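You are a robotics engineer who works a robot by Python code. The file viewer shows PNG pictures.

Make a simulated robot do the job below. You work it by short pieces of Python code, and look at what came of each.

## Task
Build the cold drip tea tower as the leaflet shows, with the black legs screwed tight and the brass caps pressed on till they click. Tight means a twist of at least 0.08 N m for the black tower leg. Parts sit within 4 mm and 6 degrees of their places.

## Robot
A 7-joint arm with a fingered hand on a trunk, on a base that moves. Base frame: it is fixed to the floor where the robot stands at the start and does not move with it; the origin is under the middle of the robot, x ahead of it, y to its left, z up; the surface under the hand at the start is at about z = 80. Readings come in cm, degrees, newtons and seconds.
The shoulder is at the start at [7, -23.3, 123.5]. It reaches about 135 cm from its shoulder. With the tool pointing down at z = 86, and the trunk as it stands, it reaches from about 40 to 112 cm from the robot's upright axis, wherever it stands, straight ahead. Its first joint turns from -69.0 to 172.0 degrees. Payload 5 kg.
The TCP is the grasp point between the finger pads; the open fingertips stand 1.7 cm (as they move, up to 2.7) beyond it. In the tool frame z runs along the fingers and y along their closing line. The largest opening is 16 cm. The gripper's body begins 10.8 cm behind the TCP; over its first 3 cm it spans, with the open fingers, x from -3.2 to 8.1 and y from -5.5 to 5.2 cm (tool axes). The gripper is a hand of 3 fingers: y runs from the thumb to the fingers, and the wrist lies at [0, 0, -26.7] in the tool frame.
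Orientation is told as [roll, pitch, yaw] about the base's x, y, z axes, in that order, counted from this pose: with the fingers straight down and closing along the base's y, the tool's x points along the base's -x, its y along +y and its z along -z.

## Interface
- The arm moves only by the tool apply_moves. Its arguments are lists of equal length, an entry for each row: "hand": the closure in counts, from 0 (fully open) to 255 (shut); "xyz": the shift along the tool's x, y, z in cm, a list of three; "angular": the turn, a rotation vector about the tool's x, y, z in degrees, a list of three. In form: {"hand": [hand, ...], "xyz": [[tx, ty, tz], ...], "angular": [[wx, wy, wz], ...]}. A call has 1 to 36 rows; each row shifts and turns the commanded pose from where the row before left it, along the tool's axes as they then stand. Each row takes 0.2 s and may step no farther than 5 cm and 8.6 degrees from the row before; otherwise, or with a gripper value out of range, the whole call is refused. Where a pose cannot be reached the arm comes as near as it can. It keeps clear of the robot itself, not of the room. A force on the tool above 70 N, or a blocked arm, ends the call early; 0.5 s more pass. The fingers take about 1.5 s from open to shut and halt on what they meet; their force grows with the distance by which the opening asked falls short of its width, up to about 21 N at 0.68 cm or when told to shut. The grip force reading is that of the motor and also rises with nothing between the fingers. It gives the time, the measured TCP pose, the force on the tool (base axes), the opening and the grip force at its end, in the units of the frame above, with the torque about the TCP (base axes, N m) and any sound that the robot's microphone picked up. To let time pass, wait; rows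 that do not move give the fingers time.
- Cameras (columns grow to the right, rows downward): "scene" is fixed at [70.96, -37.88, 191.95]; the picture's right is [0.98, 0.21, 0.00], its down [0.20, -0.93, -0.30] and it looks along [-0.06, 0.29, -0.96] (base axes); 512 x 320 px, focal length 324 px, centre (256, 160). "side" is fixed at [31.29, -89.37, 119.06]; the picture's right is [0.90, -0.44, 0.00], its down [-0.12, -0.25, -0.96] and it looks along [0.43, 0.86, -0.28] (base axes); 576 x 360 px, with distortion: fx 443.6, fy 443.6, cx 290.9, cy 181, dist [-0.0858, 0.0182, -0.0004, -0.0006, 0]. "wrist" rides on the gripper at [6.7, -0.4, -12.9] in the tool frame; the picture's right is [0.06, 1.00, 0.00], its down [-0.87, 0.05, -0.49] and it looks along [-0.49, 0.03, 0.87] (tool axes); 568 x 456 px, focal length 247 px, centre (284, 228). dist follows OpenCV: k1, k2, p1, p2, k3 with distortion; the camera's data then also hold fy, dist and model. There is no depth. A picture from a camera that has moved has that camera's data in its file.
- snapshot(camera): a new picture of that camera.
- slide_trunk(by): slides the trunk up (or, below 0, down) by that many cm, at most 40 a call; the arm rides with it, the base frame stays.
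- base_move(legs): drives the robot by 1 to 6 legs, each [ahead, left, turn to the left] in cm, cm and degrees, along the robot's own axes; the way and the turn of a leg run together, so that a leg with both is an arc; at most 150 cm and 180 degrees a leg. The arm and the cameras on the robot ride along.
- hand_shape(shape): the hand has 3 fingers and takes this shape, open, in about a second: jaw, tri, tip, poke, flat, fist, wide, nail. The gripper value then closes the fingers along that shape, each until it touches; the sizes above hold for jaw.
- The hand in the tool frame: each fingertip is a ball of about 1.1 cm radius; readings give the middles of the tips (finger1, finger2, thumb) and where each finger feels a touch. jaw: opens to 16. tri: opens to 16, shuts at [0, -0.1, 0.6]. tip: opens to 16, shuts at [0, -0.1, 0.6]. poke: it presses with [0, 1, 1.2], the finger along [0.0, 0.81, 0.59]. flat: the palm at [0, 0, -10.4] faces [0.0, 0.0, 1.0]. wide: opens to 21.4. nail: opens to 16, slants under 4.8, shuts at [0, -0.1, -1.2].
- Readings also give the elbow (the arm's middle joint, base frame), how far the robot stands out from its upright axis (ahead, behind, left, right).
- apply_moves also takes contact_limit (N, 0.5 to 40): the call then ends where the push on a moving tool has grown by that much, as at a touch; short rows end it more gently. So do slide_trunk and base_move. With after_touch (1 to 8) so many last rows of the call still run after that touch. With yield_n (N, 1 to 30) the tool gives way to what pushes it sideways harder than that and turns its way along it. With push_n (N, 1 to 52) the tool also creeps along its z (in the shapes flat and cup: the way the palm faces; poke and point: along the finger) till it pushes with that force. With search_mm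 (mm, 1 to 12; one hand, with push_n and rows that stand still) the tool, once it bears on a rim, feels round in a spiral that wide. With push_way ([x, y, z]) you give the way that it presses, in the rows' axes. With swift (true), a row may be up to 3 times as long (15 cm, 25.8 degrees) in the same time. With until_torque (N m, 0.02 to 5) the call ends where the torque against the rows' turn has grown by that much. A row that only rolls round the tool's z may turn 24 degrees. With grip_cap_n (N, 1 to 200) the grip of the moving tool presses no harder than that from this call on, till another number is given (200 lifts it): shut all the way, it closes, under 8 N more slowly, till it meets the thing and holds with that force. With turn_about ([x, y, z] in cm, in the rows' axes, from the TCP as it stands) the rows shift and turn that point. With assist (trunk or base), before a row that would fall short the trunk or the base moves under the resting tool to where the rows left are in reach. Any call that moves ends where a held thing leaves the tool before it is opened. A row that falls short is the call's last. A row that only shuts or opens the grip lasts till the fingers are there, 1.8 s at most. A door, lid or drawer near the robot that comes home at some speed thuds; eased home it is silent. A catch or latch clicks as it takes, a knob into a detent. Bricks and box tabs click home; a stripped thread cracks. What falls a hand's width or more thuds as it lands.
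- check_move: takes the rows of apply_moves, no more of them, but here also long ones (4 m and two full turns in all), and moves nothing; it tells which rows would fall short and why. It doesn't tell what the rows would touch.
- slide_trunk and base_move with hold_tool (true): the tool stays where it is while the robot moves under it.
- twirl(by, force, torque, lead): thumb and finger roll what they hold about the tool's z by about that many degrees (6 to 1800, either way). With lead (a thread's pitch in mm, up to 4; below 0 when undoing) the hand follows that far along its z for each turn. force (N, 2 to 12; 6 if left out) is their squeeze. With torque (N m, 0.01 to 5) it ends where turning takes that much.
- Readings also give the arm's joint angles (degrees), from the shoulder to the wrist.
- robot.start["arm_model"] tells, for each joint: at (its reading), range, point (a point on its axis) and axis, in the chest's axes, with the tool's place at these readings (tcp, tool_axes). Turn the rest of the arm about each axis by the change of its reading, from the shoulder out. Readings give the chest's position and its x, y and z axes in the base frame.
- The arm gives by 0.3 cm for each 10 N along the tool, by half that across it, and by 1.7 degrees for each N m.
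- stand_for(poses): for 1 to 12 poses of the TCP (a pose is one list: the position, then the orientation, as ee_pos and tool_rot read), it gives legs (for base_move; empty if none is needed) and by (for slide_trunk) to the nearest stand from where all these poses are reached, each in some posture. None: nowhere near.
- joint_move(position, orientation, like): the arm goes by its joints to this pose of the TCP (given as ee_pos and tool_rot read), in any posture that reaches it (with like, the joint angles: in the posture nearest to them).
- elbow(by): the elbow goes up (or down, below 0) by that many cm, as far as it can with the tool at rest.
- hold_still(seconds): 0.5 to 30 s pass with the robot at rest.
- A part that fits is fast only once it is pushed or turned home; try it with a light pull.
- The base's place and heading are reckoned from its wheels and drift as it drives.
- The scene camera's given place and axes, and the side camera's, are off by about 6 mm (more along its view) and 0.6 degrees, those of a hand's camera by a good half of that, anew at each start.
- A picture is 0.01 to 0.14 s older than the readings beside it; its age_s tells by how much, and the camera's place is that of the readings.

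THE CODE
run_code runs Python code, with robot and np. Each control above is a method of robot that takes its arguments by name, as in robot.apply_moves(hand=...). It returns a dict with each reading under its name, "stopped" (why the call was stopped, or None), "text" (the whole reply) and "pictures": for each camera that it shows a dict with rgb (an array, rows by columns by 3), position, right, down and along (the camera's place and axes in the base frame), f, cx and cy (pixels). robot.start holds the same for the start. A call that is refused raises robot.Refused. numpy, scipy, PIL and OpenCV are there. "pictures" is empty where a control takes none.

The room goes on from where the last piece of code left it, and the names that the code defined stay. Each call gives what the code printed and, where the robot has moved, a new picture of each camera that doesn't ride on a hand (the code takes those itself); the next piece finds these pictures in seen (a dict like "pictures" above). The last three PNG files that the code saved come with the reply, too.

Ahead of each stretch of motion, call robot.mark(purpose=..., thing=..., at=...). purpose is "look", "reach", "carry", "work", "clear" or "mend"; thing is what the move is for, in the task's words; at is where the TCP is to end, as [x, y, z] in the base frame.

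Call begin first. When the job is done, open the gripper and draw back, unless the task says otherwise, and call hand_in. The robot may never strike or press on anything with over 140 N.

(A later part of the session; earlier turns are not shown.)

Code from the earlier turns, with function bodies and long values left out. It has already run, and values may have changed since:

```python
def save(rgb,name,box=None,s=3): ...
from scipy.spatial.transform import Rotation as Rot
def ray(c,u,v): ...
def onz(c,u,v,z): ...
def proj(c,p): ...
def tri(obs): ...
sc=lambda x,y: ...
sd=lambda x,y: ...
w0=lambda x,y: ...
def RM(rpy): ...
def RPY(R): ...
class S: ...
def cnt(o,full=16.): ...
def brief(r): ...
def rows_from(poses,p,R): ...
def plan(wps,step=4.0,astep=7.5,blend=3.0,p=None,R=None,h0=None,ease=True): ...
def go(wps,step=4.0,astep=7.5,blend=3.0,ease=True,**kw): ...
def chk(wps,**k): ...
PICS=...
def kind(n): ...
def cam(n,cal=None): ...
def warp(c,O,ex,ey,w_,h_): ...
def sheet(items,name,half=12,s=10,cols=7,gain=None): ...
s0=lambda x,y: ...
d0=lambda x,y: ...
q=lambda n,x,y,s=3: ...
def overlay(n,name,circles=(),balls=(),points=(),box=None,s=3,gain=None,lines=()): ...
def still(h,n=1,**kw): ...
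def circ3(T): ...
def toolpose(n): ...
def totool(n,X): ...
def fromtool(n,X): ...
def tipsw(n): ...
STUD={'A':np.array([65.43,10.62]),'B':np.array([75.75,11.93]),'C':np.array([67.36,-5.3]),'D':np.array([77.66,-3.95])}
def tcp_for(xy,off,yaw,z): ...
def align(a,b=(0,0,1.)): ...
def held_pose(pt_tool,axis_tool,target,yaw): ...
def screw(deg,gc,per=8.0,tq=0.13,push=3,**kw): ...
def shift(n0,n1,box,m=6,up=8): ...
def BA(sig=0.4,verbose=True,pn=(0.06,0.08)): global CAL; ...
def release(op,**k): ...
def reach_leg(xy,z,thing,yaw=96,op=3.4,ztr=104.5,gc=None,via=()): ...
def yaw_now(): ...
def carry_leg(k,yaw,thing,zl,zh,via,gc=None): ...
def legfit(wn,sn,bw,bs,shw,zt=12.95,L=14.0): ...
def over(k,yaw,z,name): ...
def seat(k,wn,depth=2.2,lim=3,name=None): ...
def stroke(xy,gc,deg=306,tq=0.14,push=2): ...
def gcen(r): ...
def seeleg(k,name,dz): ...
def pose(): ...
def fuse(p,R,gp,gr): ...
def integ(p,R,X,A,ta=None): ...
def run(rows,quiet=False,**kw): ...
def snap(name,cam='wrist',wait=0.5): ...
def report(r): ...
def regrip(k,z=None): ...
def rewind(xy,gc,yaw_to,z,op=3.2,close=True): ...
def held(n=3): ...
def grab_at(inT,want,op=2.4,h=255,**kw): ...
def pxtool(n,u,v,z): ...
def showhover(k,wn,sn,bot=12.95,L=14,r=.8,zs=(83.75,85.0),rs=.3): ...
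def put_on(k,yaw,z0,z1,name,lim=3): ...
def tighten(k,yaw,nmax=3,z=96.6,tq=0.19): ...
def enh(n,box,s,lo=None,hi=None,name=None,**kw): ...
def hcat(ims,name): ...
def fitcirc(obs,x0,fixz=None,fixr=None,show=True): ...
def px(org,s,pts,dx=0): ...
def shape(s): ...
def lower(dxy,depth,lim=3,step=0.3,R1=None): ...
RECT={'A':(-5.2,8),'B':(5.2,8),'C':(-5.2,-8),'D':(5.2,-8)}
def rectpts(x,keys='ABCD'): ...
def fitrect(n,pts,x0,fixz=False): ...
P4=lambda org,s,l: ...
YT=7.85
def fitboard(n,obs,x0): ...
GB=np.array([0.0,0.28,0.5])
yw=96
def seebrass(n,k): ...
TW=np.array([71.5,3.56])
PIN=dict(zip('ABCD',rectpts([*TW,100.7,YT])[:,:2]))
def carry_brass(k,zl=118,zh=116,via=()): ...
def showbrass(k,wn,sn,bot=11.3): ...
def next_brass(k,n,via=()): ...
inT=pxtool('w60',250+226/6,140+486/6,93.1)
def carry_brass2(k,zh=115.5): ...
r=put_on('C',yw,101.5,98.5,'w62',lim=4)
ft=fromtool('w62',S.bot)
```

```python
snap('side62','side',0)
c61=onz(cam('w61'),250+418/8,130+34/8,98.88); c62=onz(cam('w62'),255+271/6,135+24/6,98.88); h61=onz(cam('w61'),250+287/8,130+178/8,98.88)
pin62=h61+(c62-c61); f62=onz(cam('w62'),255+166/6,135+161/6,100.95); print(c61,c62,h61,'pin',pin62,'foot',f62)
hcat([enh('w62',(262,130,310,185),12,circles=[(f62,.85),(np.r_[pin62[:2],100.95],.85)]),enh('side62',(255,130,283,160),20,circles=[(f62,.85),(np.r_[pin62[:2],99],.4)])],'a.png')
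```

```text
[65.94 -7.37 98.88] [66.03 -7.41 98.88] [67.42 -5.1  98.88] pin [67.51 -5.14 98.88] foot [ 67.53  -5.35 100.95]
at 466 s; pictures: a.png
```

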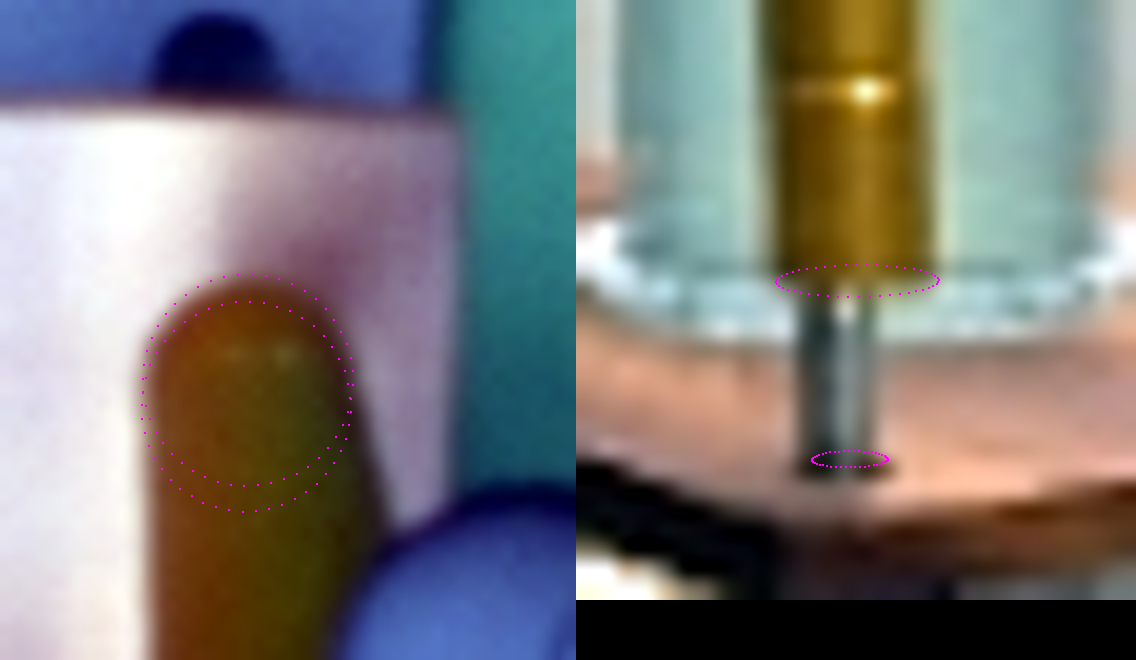

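```python
robot.mark(purpose='mend',thing='brass leg',at=[67.7,-4.75,110])
S.bot=totool('w62',f62); p,R=pose(); d=np.array([-0.09,0.21,0])
X,A=rows_from([(p+d*.5+[0,0,.15],R),(p+d+[0,0,.1],R)]+[(p+d-[0,0,z],R) for z in np.arange(0.15,2.5,0.28)],p,R)
r=run(dict(hand=[255]*len(X),xyz=X,angular=A),contact_limit=4)
snap('w64'); ft=fromtool('w64',S.bot); print(ft)
overlay('w64','b.png',circles=[(ft,.85)],box=(255,135,325,255),s=5,gain=.8)
if ft[2]<99.05 and np.hypot(*r['force'][:2])<3:
    next_brass('r4','w63')
```

```text
stopped in row 11: the force on the tool changed by as much as was asked; the commanded pose now lies on the row's line, as far along as the tool got | t 469.3 est [ 67.65  -4.72 110.09] [ 1.8  0.7 96.1] dev [-0.04 -0.06  0.4 ] F [-0.2, -0.1, 1.5] T [0.0, 0.01, -0.03] op 0.61 ff 12.2 gc [0.13 0.41] j [131.5, 22.2, -117.8, 110.8, -67.8, 33.3, -10.9] [180.0, -170.0] {}
[67.43 -5.14 98.95]
None | t 474.3 est [ 88.03 -26.41  92.44] [ 0.1  0.1 96. ] dev [ 0.11 -0.21  0.14] F [-0.4, 0.6, 0.5] T [0.0, -0.01, -0.02] op 3.4 ff 0.0 gc None j [115.0, 30.1, -128.3, 86.0, -66.9, 22.9, -42.5] [220.0, -130.0] {}
[-0.07  0.32 -0.68]
at 474 s; pictures: scene, side, b.png, a.png
```

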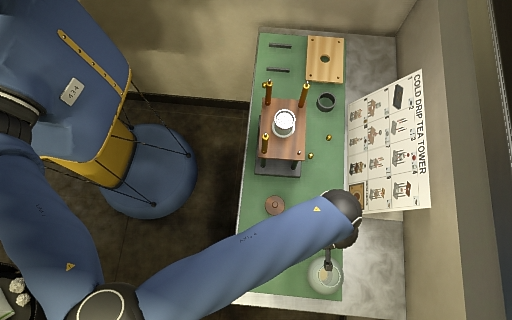

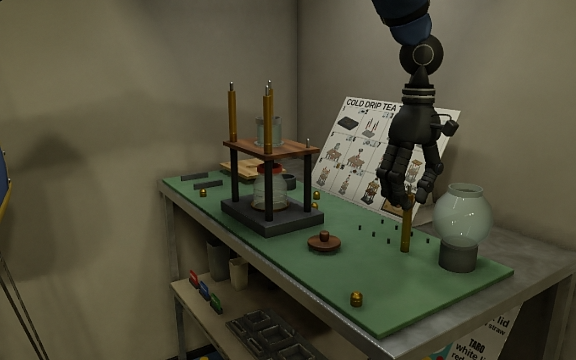

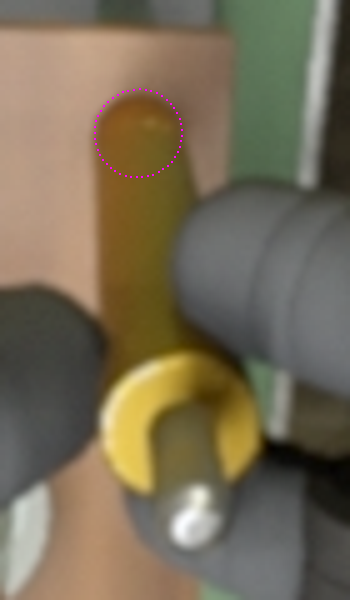

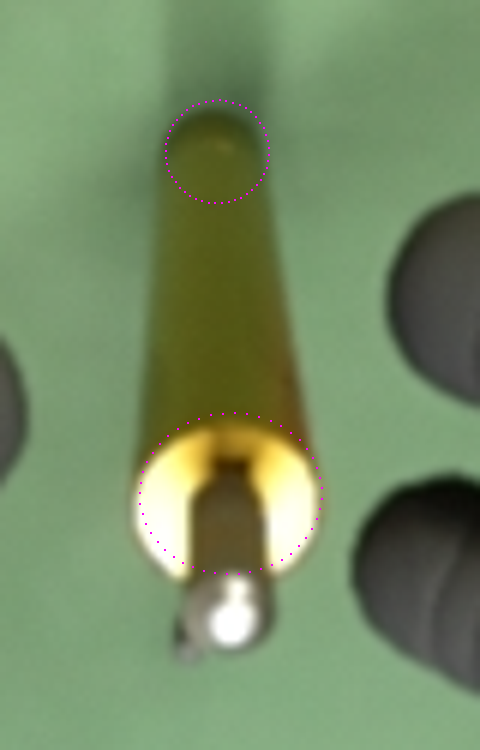

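```python
inT=pxtool('w63',250+228/6,140+505/6,93.1); print(inT)
r=grab_at(inT,(-0.03,0.33),grip_cap_n=12); print(r['fingertips'])
if gcen(r) is not None:
    carry_brass2('D',zh=116.8); showbrass('D','w65','side65')
```

```text
[-0.17  0.3  -0.68]
None | t 476.1 est [ 88.05 -26.28  92.41] [ 0.2  0.2 95.9] dev [-0.03 -0.   -0.04] F [0.4, -0.4, 0.0] T [0.04, 0.04, 0.02] op 0.56 ff 11.6 gc [-0.02  0.48] j [115.0, 30.1, -128.2, 86.2, -66.8, 22.8, -42.3] [220.0, -130.0] {}
[[1.58, 1.14, 0.62], [-1.52, 1.37, 0.56], [0.06, -1.37, 0.42]]
None | t 479.4 est [ 78.    -3.64 116.85] [ 0.   0.1 95.9] dev [-0.08 -0.03  0.16] F [0.1, 0.4, -1.6] T [0.03, 0.05, 0.0] op 0.51 ff 12.5 gc [-0.08  0.5 ] j [132.9, 16.5, -120.5, 93.6, -71.8, 39.4, -23.6] [200.0, -160.0] {}
wrist box 250,130 x8; side box 288 53 x10 at col 640
at 479 s; pictures: scene, side, a.png
```

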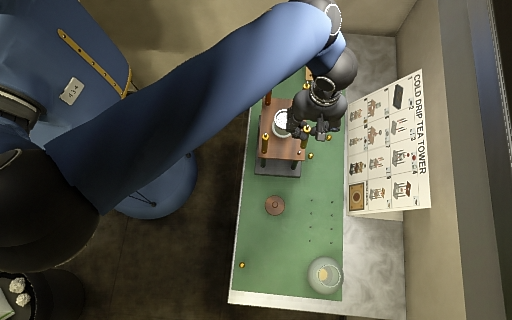

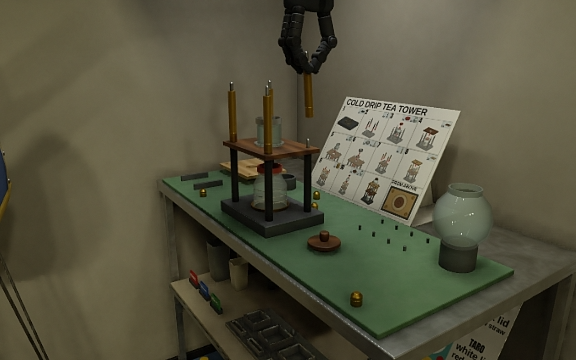

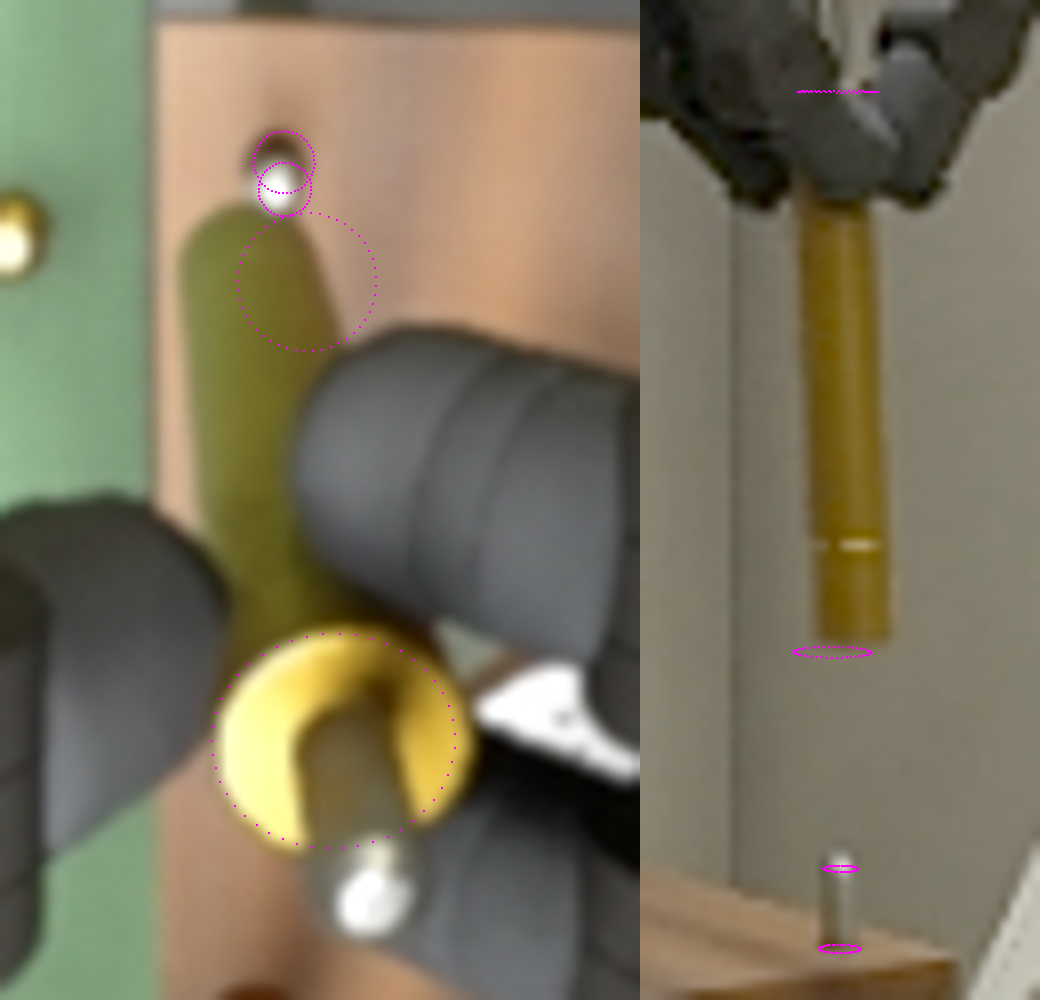

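```python
legfit('w65','side65',(250+248/8,130+269/8),(288+21.3,53+63.8),(250+344/8,130+740/8),zt=11.2,L=12)
STUD['D']=onz(cam('w65'),250+278/8,130+190/8,100.7)[:2]; print(STUD['D'],PIN['D'])
p1,R1=held_pose(S.bot,S.ax,[*STUD['D'],101.5],yw)
go([(p1+[0,0,.6],R1),(p1,R1)],step=1.2,astep=2.5,blend=.3)
snap('w66'); snap('side66','side',0); ft=fromtool('w66',S.bot); print(ft)
c65=onz(cam('w65'),250+157/8,130+19/8,98.88); print('corner',c65)
hcat([enh('w66',(255,130,303,185),12,circles=[(ft,.85)],points=[c65]),enh('side66',(294,122,322,154),20,circles=[(ft,.85),(np.r_[STUD['D'],99],.4)])],'a.png')
```

```text
tri bottom [ 0.04 -0.12 11.04] [0.14, 0.14]
bot [ 0.1  -0.24 11.12] sh [ 0.06  0.56 -0.88] tilt 3.8060572404959743
[77.84 -3.63] [77.74 -3.65]
None | t 480.9 est [ 78.28  -3.53 112.64] [ 3.7 -0.2 95.9] dev [-0.16 -0.05  0.09] F [-1.2, 0.0, -0.5] T [-0.01, 0.04, 0.01] op 0.51 ff 12.0 gc [-0.05  0.55] j [129.4, 15.9, -121.1, 92.3, -71.5, 39.7, -24.3] [200.0, -160.0] {}
[ 77.81  -3.64 101.52]
corner [79.94 -5.38 98.88]
at 481 s; pictures: scene, side, a.png
```

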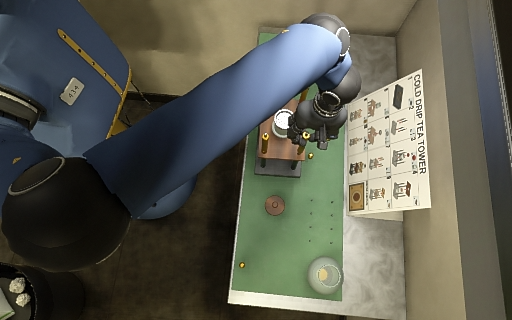

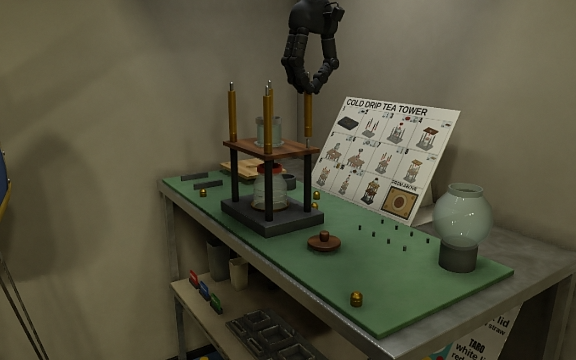

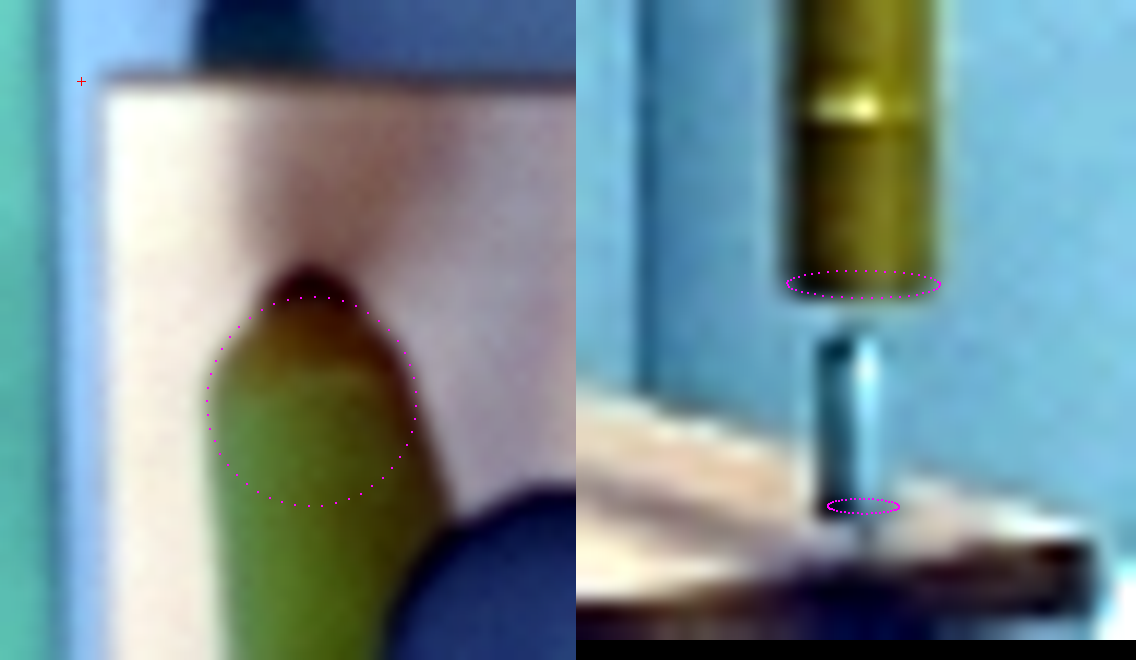

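```python
r=lower([-0.14,0.0],3.0,lim=4)
snap('w67'); ft=fromtool('w67',S.bot); print(ft)
overlay('w67','a.png',circles=[(ft,.85)],box=(255,135,325,255),s=4,gain=.8)
```

```text
stopped in row 11: the force on the tool changed by as much as was asked; the commanded pose now lies on the row's line, as far along as the tool got | t 483.7 est [ 78.13  -3.57 110.18] [ 3.5 -0.2 95.9] dev [ 0.04 -0.14  0.55] F [0.3, -0.9, 1.3] T [0.01, 0.03, 0.03] op 0.54 ff 12.1 gc [-0.07  0.53] j [127.9, 16.3, -121.5, 93.5, -69.9, 37.9, -22.9] [200.0, -160.0] {}
[77.66 -3.67 99.03]
at 484 s; pictures: scene, side, a.png
```

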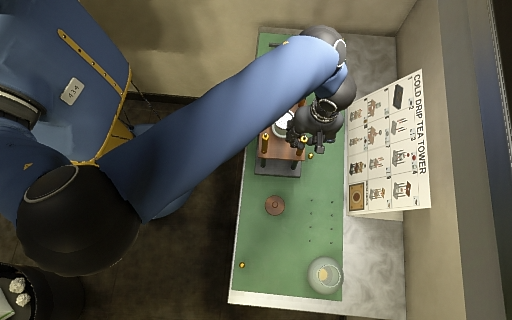

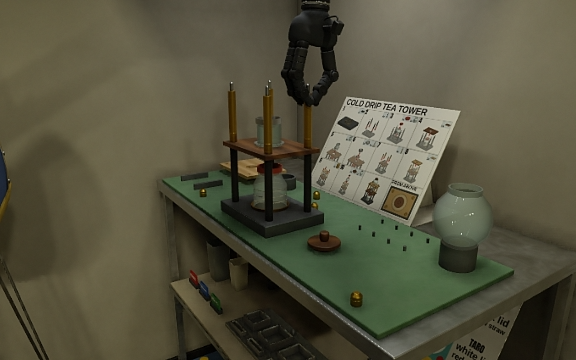

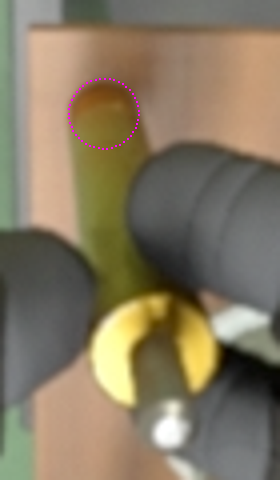

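```python
p,R=pose(); robot.mark(purpose='clear',thing='brass leg',at=[p[0],p[1],116.5])
release(3.4)
LT=np.array([81.8,41.97]); robot.mark(purpose='reach',thing='light shelf',at=[*LT,84.0])
go([(np.r_[p[:2],116],R,cnt(3.6)),(np.array([73,3.6,117.5]),[0,0,90+YT],cnt(15.3))],step=2.4,blend=1.5)
snap('w68'); snap('side68','side',0)
C=[(np.r_[PIN[k],110.88],.85) for k in 'ABCD']+[(np.r_[TW,105.05],3.05)]
overlay('w68','a.png',circles=C,box=(170,10,420,330),s=4.2,gain=.9)
chk([([78,25,116],[0,0,97]),([81.8,42,100],[0,0,97]),([81.8,42,84],[0,0,97])])
```

```text
None | t 486.9 est [ 73.02   3.62 117.49] [ 0.  -0.  97.9] dev [ 0.07  0.06 -0.04] F [0.2, 0.2, -0.3] T [-0.02, -0.05, -0.01] op 11.87 ff 0.1 gc None j [132.8, 13.4, -115.0, 97.0, -71.5, 39.3, -17.2] [190.0, -170.0] {}
would fall short: row 2, 3 (row 2: joint 2, 5 at its end (1 is at the shoulder); short by 6.9 cm and 0.0 degrees; no clear posture reaches the last pose from here; it does with the base 10.0 cm ahead and 0.0 to the left; it does with the tool turned by [2.0, -15.0, 0.0] degrees about the base axes; with assist the robot looks for a place from which the rows are in reach)
fingertips at the last pose, as now bent (base frame): [[73.4, 39.5, 83.3], [73.0, 42.4, 83.3], [90.5, 43.1, 83.4]]
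at 487 s; pictures: scene, side, a.png
```

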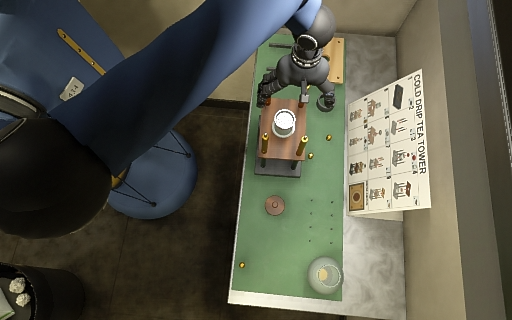

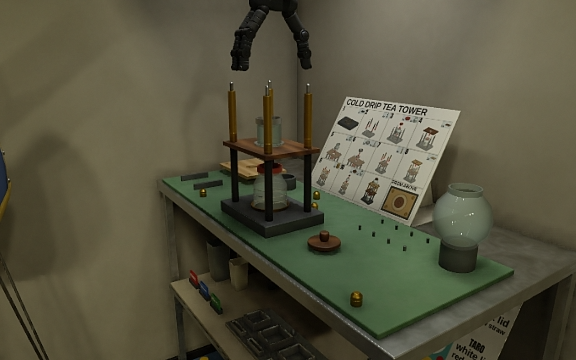

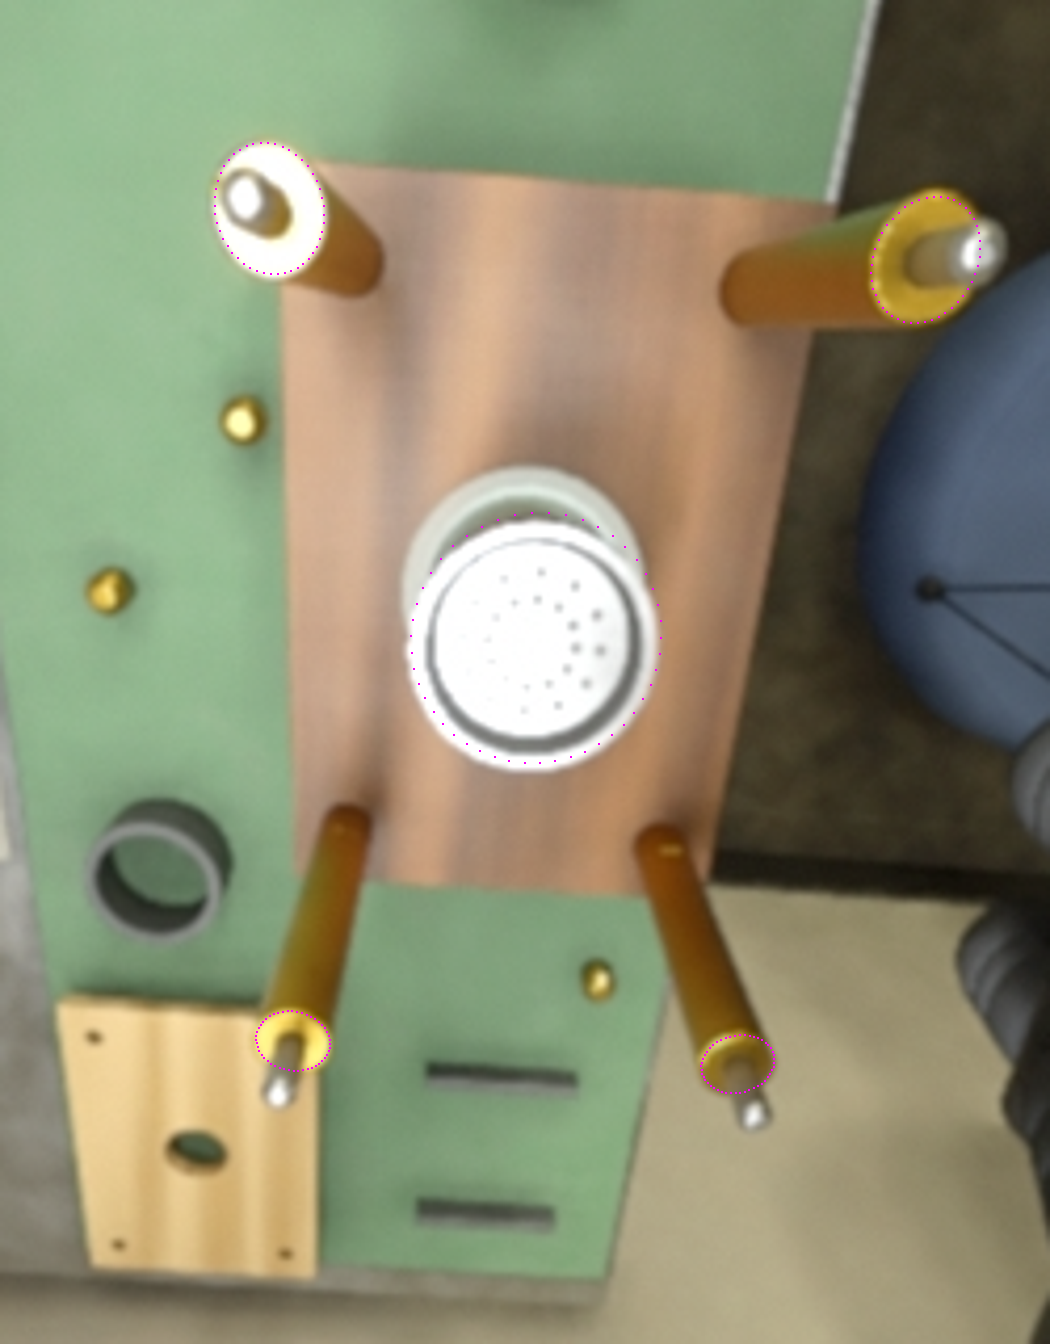

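```python
xs=fitrect('w68',P4((170,10),4.2,[(737,1064),(293,1040),(927,257),(269,210)]),[*TW,110.88,YT])
xp=fitrect('w68',P4((170,10),4.2,[(753,1113),(279,1090),(977,251),(246,199)]),[*TW,112.9,YT])
poses=[[81.8,42,84,0,0,97],[81.8,42,100,0,0,97],[76,22,118,0,0,97],[71.5,3.5,118,0,0,98],[61.2,26.8,83,0,0,97],[67.7,-38.6,83,0,0,97],[92.2,-35.7,93,0,0,97],[71.5,3.5,130,0,0,98],[88.4,10.7,83,0,0,97]]
r=robot.stand_for(poses=poses); print(r['text'])
r=robot.stand_for(poses=poses[:4]); print(r['text'])
print(S.last['text'])
```

```text
[ 71.5    3.53 110.88   7.9 ] res [ 0.3 -0.1  0.1  0.2 -0.3  0.4 -0.  -0.4]
[ 71.5    3.55 112.69   7.82] res [ 0.6  0.4  0.2  0.2 -0.9  0.4  0.3 -0.8]
legs: [[15.0, 7.5, 0.0]]
by: 0.0
legs: [[7.5, 15.0, 0.0]]
by: 0.0
clock: 486.9
ee_pos: [73.07, 3.66, 117.46]
tool_rot: [0.1, -0.1, 98.0]
force: [0.2, 0.2, -0.3]
ft_torque: [-0.02, -0.05, -0.01]
opening: 11.87
finger_force: 0.1
shape: jaw
fingertips: [[1.53, 7.3, 0.72], [-1.52, 7.23, 0.69], [0.04, -7.48, 0.63]]
joint angles: [132.8, 13.4, -115.0, 97.0, -71.5, 39.3, -17.2]
elbow: [48.75, -33.05, 159.68]
joints allow a turn about the tool's z of: [190.0, -170.0]
trunk travel left (down, up): [-62.4, 31.6]
robot x, y, heading: [0.06, 0.09, -0.0]
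stands out: [82.6, 28.0, 28.0, 41.8]
chest position: [0.55, -0.25, 123.28]
chest axes: [[1.0, -0.0001, -0.0044], [0.0001, 1.0, 0.002], [0.0044, -0.002, 1.0]]
at 487 s; pictures: scene, side
```

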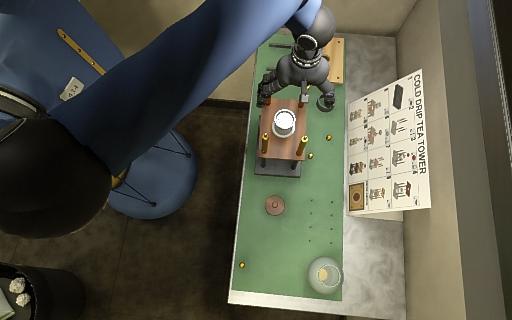

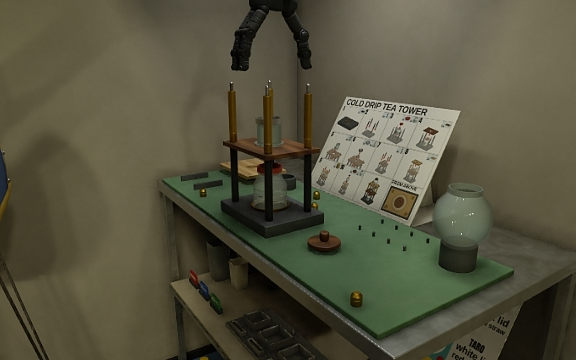

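```python
r=robot.base_move(legs=[[15,7.5,0]],hold_tool=True); S.last=r; S.log.append({k:v for k,v in r.items() if k!='pictures'}); print(r['text'])
S.est=(np.array(r['ee_pos'],float),RM(r['tool_rot'])); S.fresh=True
snap('w69'); print(PICS['w69']['raw'][0],RPY(PICS['w69']['raw'][1]))
C=[(np.r_[PIN[k],110.88],.85) for k in 'ABCD']+[(np.r_[TW,105.05],3.05)]
overlay('w69','a.png',circles=C,box=(170,10,420,330),s=4.2,gain=.9)
```

```text
clock: 491.1
ee_pos: [73.2, 3.52, 117.4]
tool_rot: [0.1, -0.2, 98.0]
force: [-0.4, -0.1, 0.7]
ft_torque: [0.01, 0.03, 0.0]
opening: 15.32
finger_force: 0.1
shape: jaw
fingertips: [[1.56, 8.73, 0.57], [-1.46, 8.67, 0.64], [0.01, -8.94, 0.51]]
joint angles: [137.1, 26.0, -108.5, 120.8, -70.9, 37.5, -3.8]
elbow: [58.45, -37.1, 160.65]
trunk travel left (down, up): [-62.4, 31.6]
robot x, y, heading: [14.96, 7.22, -0.1]
stands out: [68.4, 28.0, 28.0, 53.9]
chest position: [15.56, 7.1, 123.3]
chest axes: [[1.0, 0.0004, -0.0041], [-0.0004, 1.0, 0.003], [0.0041, -0.003, 1.0]]
[ 73.17   3.57 117.46] [ 0.1  -0.02 98.09]
at 491 s; pictures: scene, side, a.png
```

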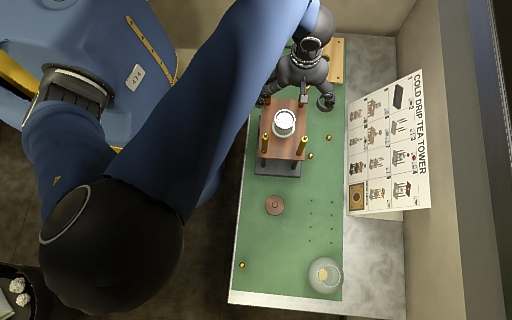

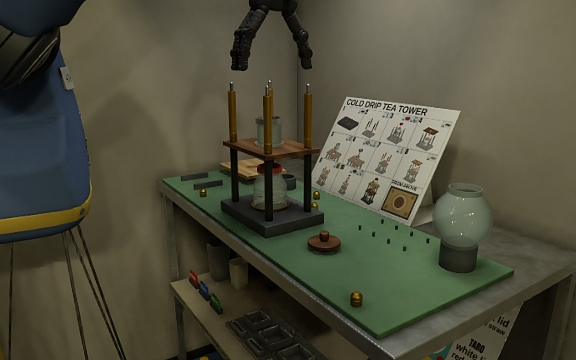

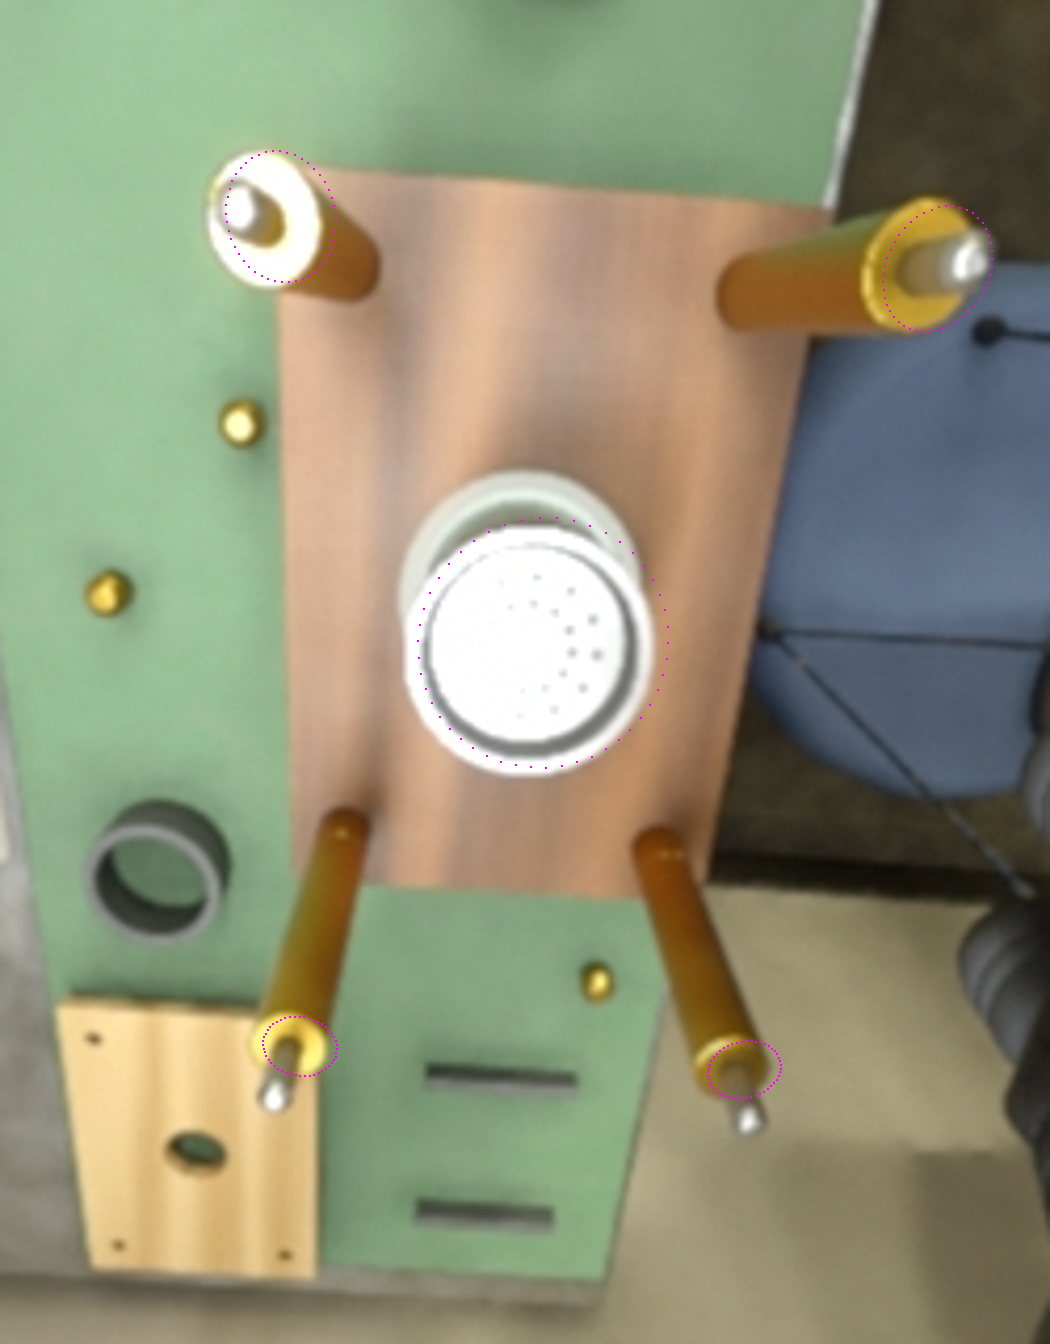

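```python
xs2=fitrect('w69',P4((170,10),4.2,[(732,1068),(289,1045),(919,265),(264,219)]),[*TW,110.88,YT])
DR=np.r_[xs2[:2]-xs[:2],0]; print(DR)
TW=np.array([71.5,3.54])+DR[:2]; YT=7.87+(xs2[3]-xs[3]); print(TW,YT)
_snap=snap
def snap(name,cam='wrist',wait=0.5):
    c=_snap(name,cam,wait)
    if cam!='wrist': c['position']=np.array(c['position'])+DR
    return c
LT=np.array([81.8,41.97])+DR[:2]+[0.05,0.05]
chk([([78,25,116],[0,0,97]),([82,42,100],[0,0,97]),([82,42,84],[0,0,97])])
go([(np.array([78,24,116.5]),[0,0,96.9],cnt(15.3)),(np.r_[LT,98],None),(np.r_[LT,88.5],None)],step=3.8,blend=5)
snap('w70')
overlay('w70','a.png',circles=[(p_,.46) for p_ in rectpts([*LT,83.95,6.9])],box=(80,10,490,330),s=3.5,gain=1)
```

```text
[ 71.77   3.58 110.83   8.01] res [ 0.4 -0.1  0.1 -0.  -0.1  0.5 -0.3 -0.4]
[0.27 0.05 0.  ]
[71.77  3.59] 7.981201162440583
every row is in reach
fingertips at the last pose, as now bent (base frame): [[73.5, 39.5, 83.3], [73.1, 42.4, 83.3], [90.8, 43.1, 83.4]]
None | t 495.4 est [82.09 42.1  88.47] [ 0.1  0.1 96.9] dev [-0.08  0.11 -0.09] F [0.4, 0.0, 0.3] T [0.02, -0.01, -0.03] op 15.32 ff 0.0 gc None j [111.9, -16.3, -116.6, 82.0, -60.1, 25.1, 3.1] [180.0, -90.0] {}
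at 495 s; pictures: scene, side, a.png
```

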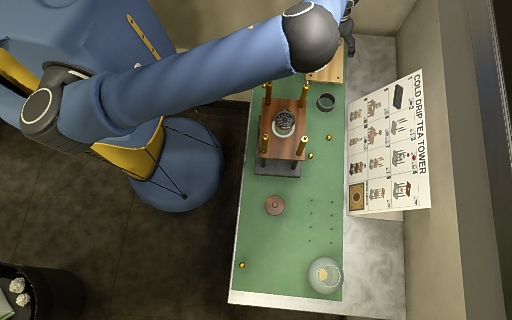

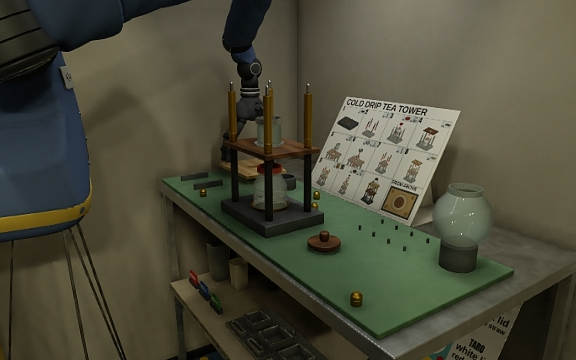

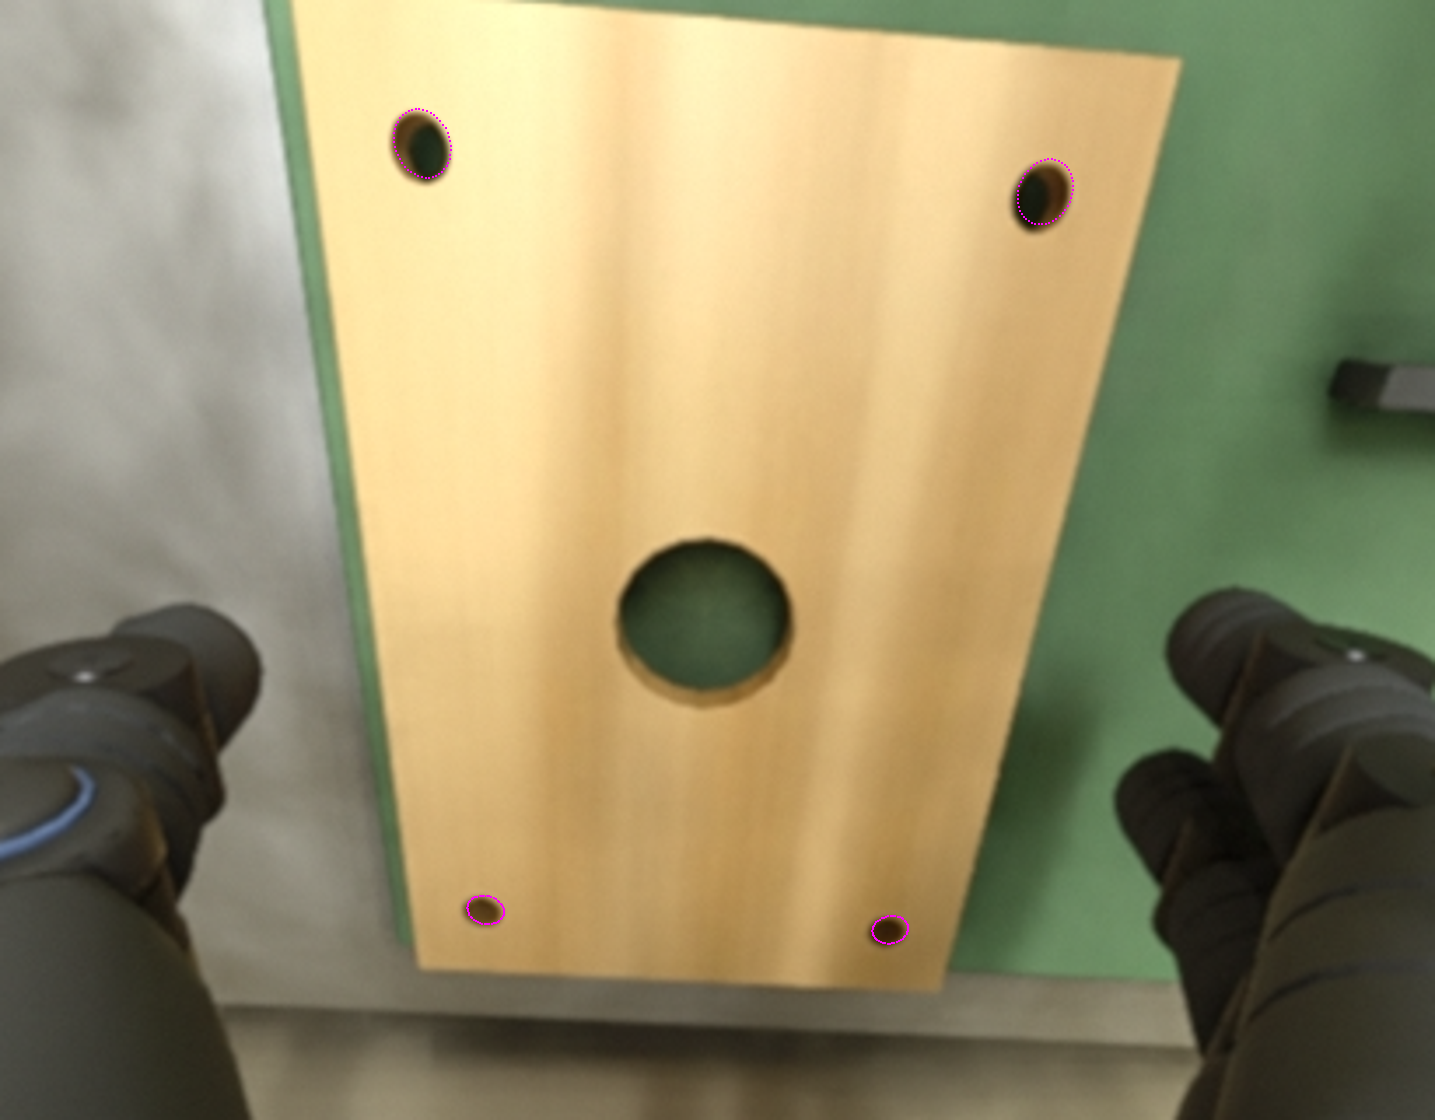

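```python
xd=fitrect('w70',P4((80,10),3.5,[(888,931),(484,911),(1041,197),(421,147)]),[*LT,83.9,6.9])
tg=tcp_for(xd[:2],(0,0),90+xd[3],84.03)
r=go([(tg+[0,0,2.5],[0,0,90+xd[3]],cnt(15.3)),(tg,None)],step=1.5,blend=.5,quiet=True)
r=still(255,grip_cap_n=14); print(r['fingertips'],r.get('touch'))
if gcen(r) is not None and r['opening']>13:
    p,R=pose(); tg=tcp_for(TW,(0.05,-0.08),90+YT,114.5)
    robot.mark(purpose='carry',thing='light shelf',at=[*tg[:2].round(1),111.8])
    go([(np.r_[p[:2],101],R),(np.array([78.5,29,116.8]),R),(np.r_[tg[:2],116.8],[0,0,90+YT]),(tg,None)],step=3.2,blend=3)
    snap('w71')
    overlay('w71','a.png',circles=[(p_,.38) for p_ in rectpts([*TW,112.75,YT])],box=(80,0,490,350),s=3.5,gain=1)
```

```text
[82.16 42.13 83.92  6.84] res [-0.1 -0.  -0.1 -0.1  0.2 -0.1 -0.   0.2]
None | t 498.1 est [82.17 42.14 84.03] [-0.   0.1 96.9] dev [0.01 0.   0.04] F [0.01, 0.02, 0.08] T [-0.01, -0.06, -0.01] op 13.73 ff 13.9 gc [ 0.11 -0.05] j [108.7, -17.1, -118.4, 81.2, -58.9, 22.1, 3.0] [180.0, -180.0] {}
[[1.54, 7.62, 0.71], [-1.53, 7.73, 0.65], [0.0, -7.98, 0.56]] [[1.5, 6.93, 0.71], [-1.55, 6.87, 0.75], [-0.05, -7.17, 0.32]]
None | t 503.6 est [ 71.66   3.61 114.5 ] [-0.1  0.  98. ] dev [-0.07 -0.07 -0.  ] F [1.1, -0.4, -2.4] T [-0.02, -0.03, 0.01] op 13.61 ff 14.0 gc [ 0.13 -0.05] j [134.9, 26.5, -107.7, 124.5, -69.8, 34.3, -0.1] [170.0, -170.0] {}
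at 504 s; pictures: scene, side, a.png
```

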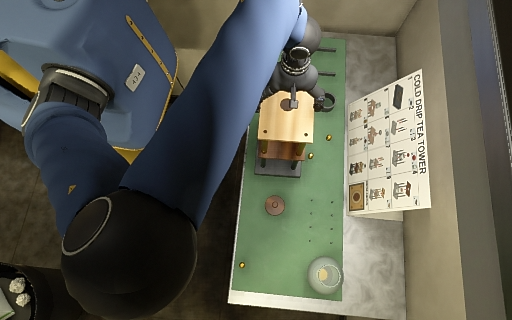

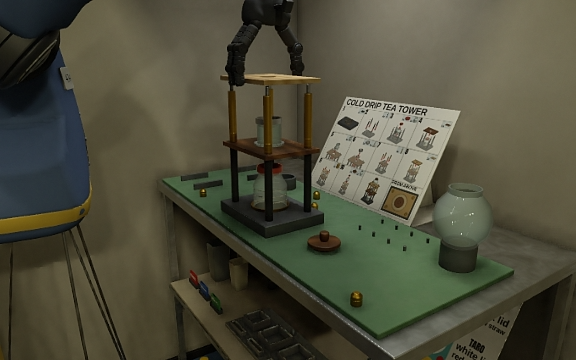

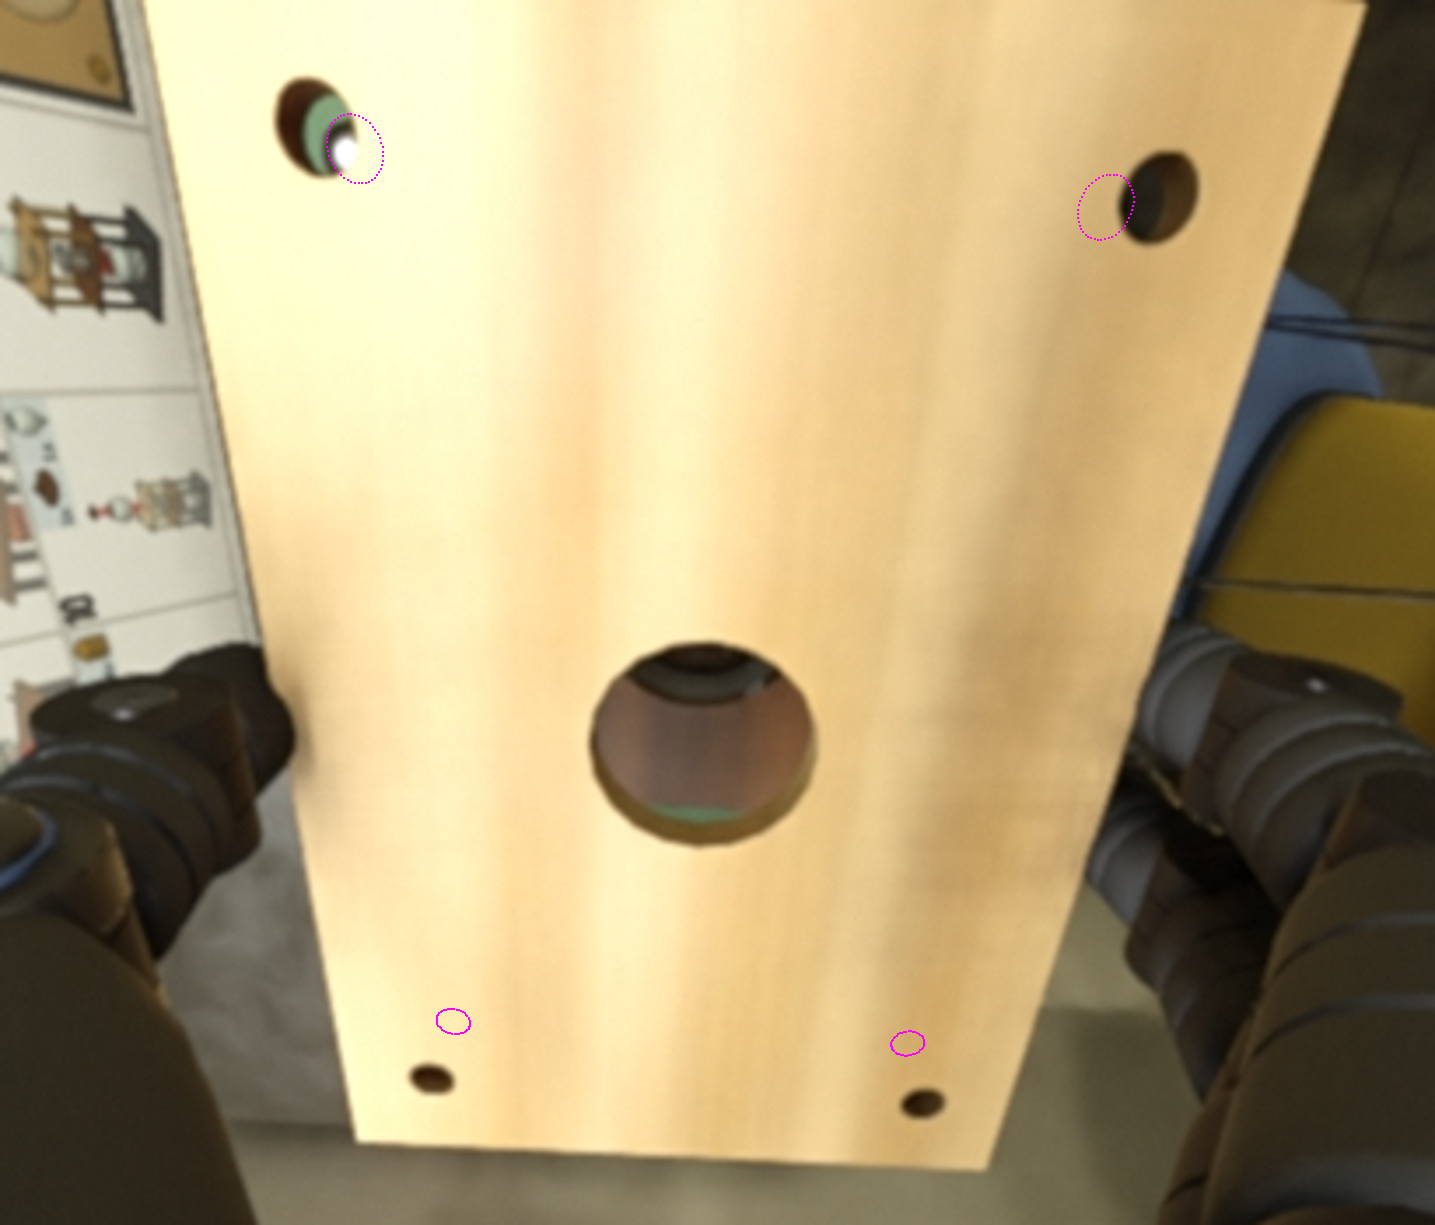

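```python
h=px((80,0),3.5,[(923,1104),(432,1079),(1159,198),(316,127),(988,1170),(357,1142),(1367,3)])
obs=[((*RECT[k],0),u) for k,u in zip('ABCD',h)]+[((-7,10,0),h[4]),((7,10,0),h[5]),((-7,-10,0),h[6])]
bt,bR=fitboard('w71',obs,[*TW,114.4,YT,0,0])
pd=onz(cam('w71'),80+351/3.5,151/3.5,112.8); print(pd,rectpts([*TW,112.8,YT],'D'))
hl=fitcirc({'w71':px((80,0),3.5,[(589,745),(818,745),(705,641),(703,847)])},[*TW,bt[2],1.9],fixz=bt[2])
d=TW+0.5*(pd-rectpts([*TW,112.8,YT],'D')[0])[:2]-bt[:2]; dy=YT-np.degrees(np.arctan2(bR[1,0],bR[0,0])); print(d,dy)
p,R=pose(); R1=Rot.from_euler('z',dy,degrees=True).as_matrix()@R
r=lower(d,3.1,lim=5,R1=R1)
snap('w72')
overlay('w72','a.png',circles=[(p_,.38) for p_ in rectpts([*TW,112.75,YT])],box=(80,0,490,350),s=2.6)
```

```text
[ 71.72   3.59 114.36   7.69   0.77  -0.18] res [ 0.1 -0.1 -0.   0.3 -0.   0.2  0.2  0.1 -0.5  0.   0.  -0.   0.  -0.4]
[ 78.06  -3.58 112.8 ] [[ 78.03  -3.61 112.8 ]]
[ 71.72   3.6  114.36   1.91] res [ 0.  0. -0. -0.]
[0.07 0.02] 0.2885716204808819
stopped in row 11: the force on the tool changed by as much as was asked; the commanded pose now lies on the row's line, as far along as the tool got | t 506.2 est [ 71.7    3.6  112.09] [-0.1  0.  98.2] dev [ 0.06 -0.09  0.73] F [0.0, 0.1, -0.8] T [0.0, 0.04, -0.02] op 13.58 ff 13.6 gc [ 0.09 -0.03] j [132.8, 26.4, -108.1, 125.2, -69.3, 31.7, 0.6] [170.0, -170.0] {}
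at 506 s; pictures: scene, side, a.png
```

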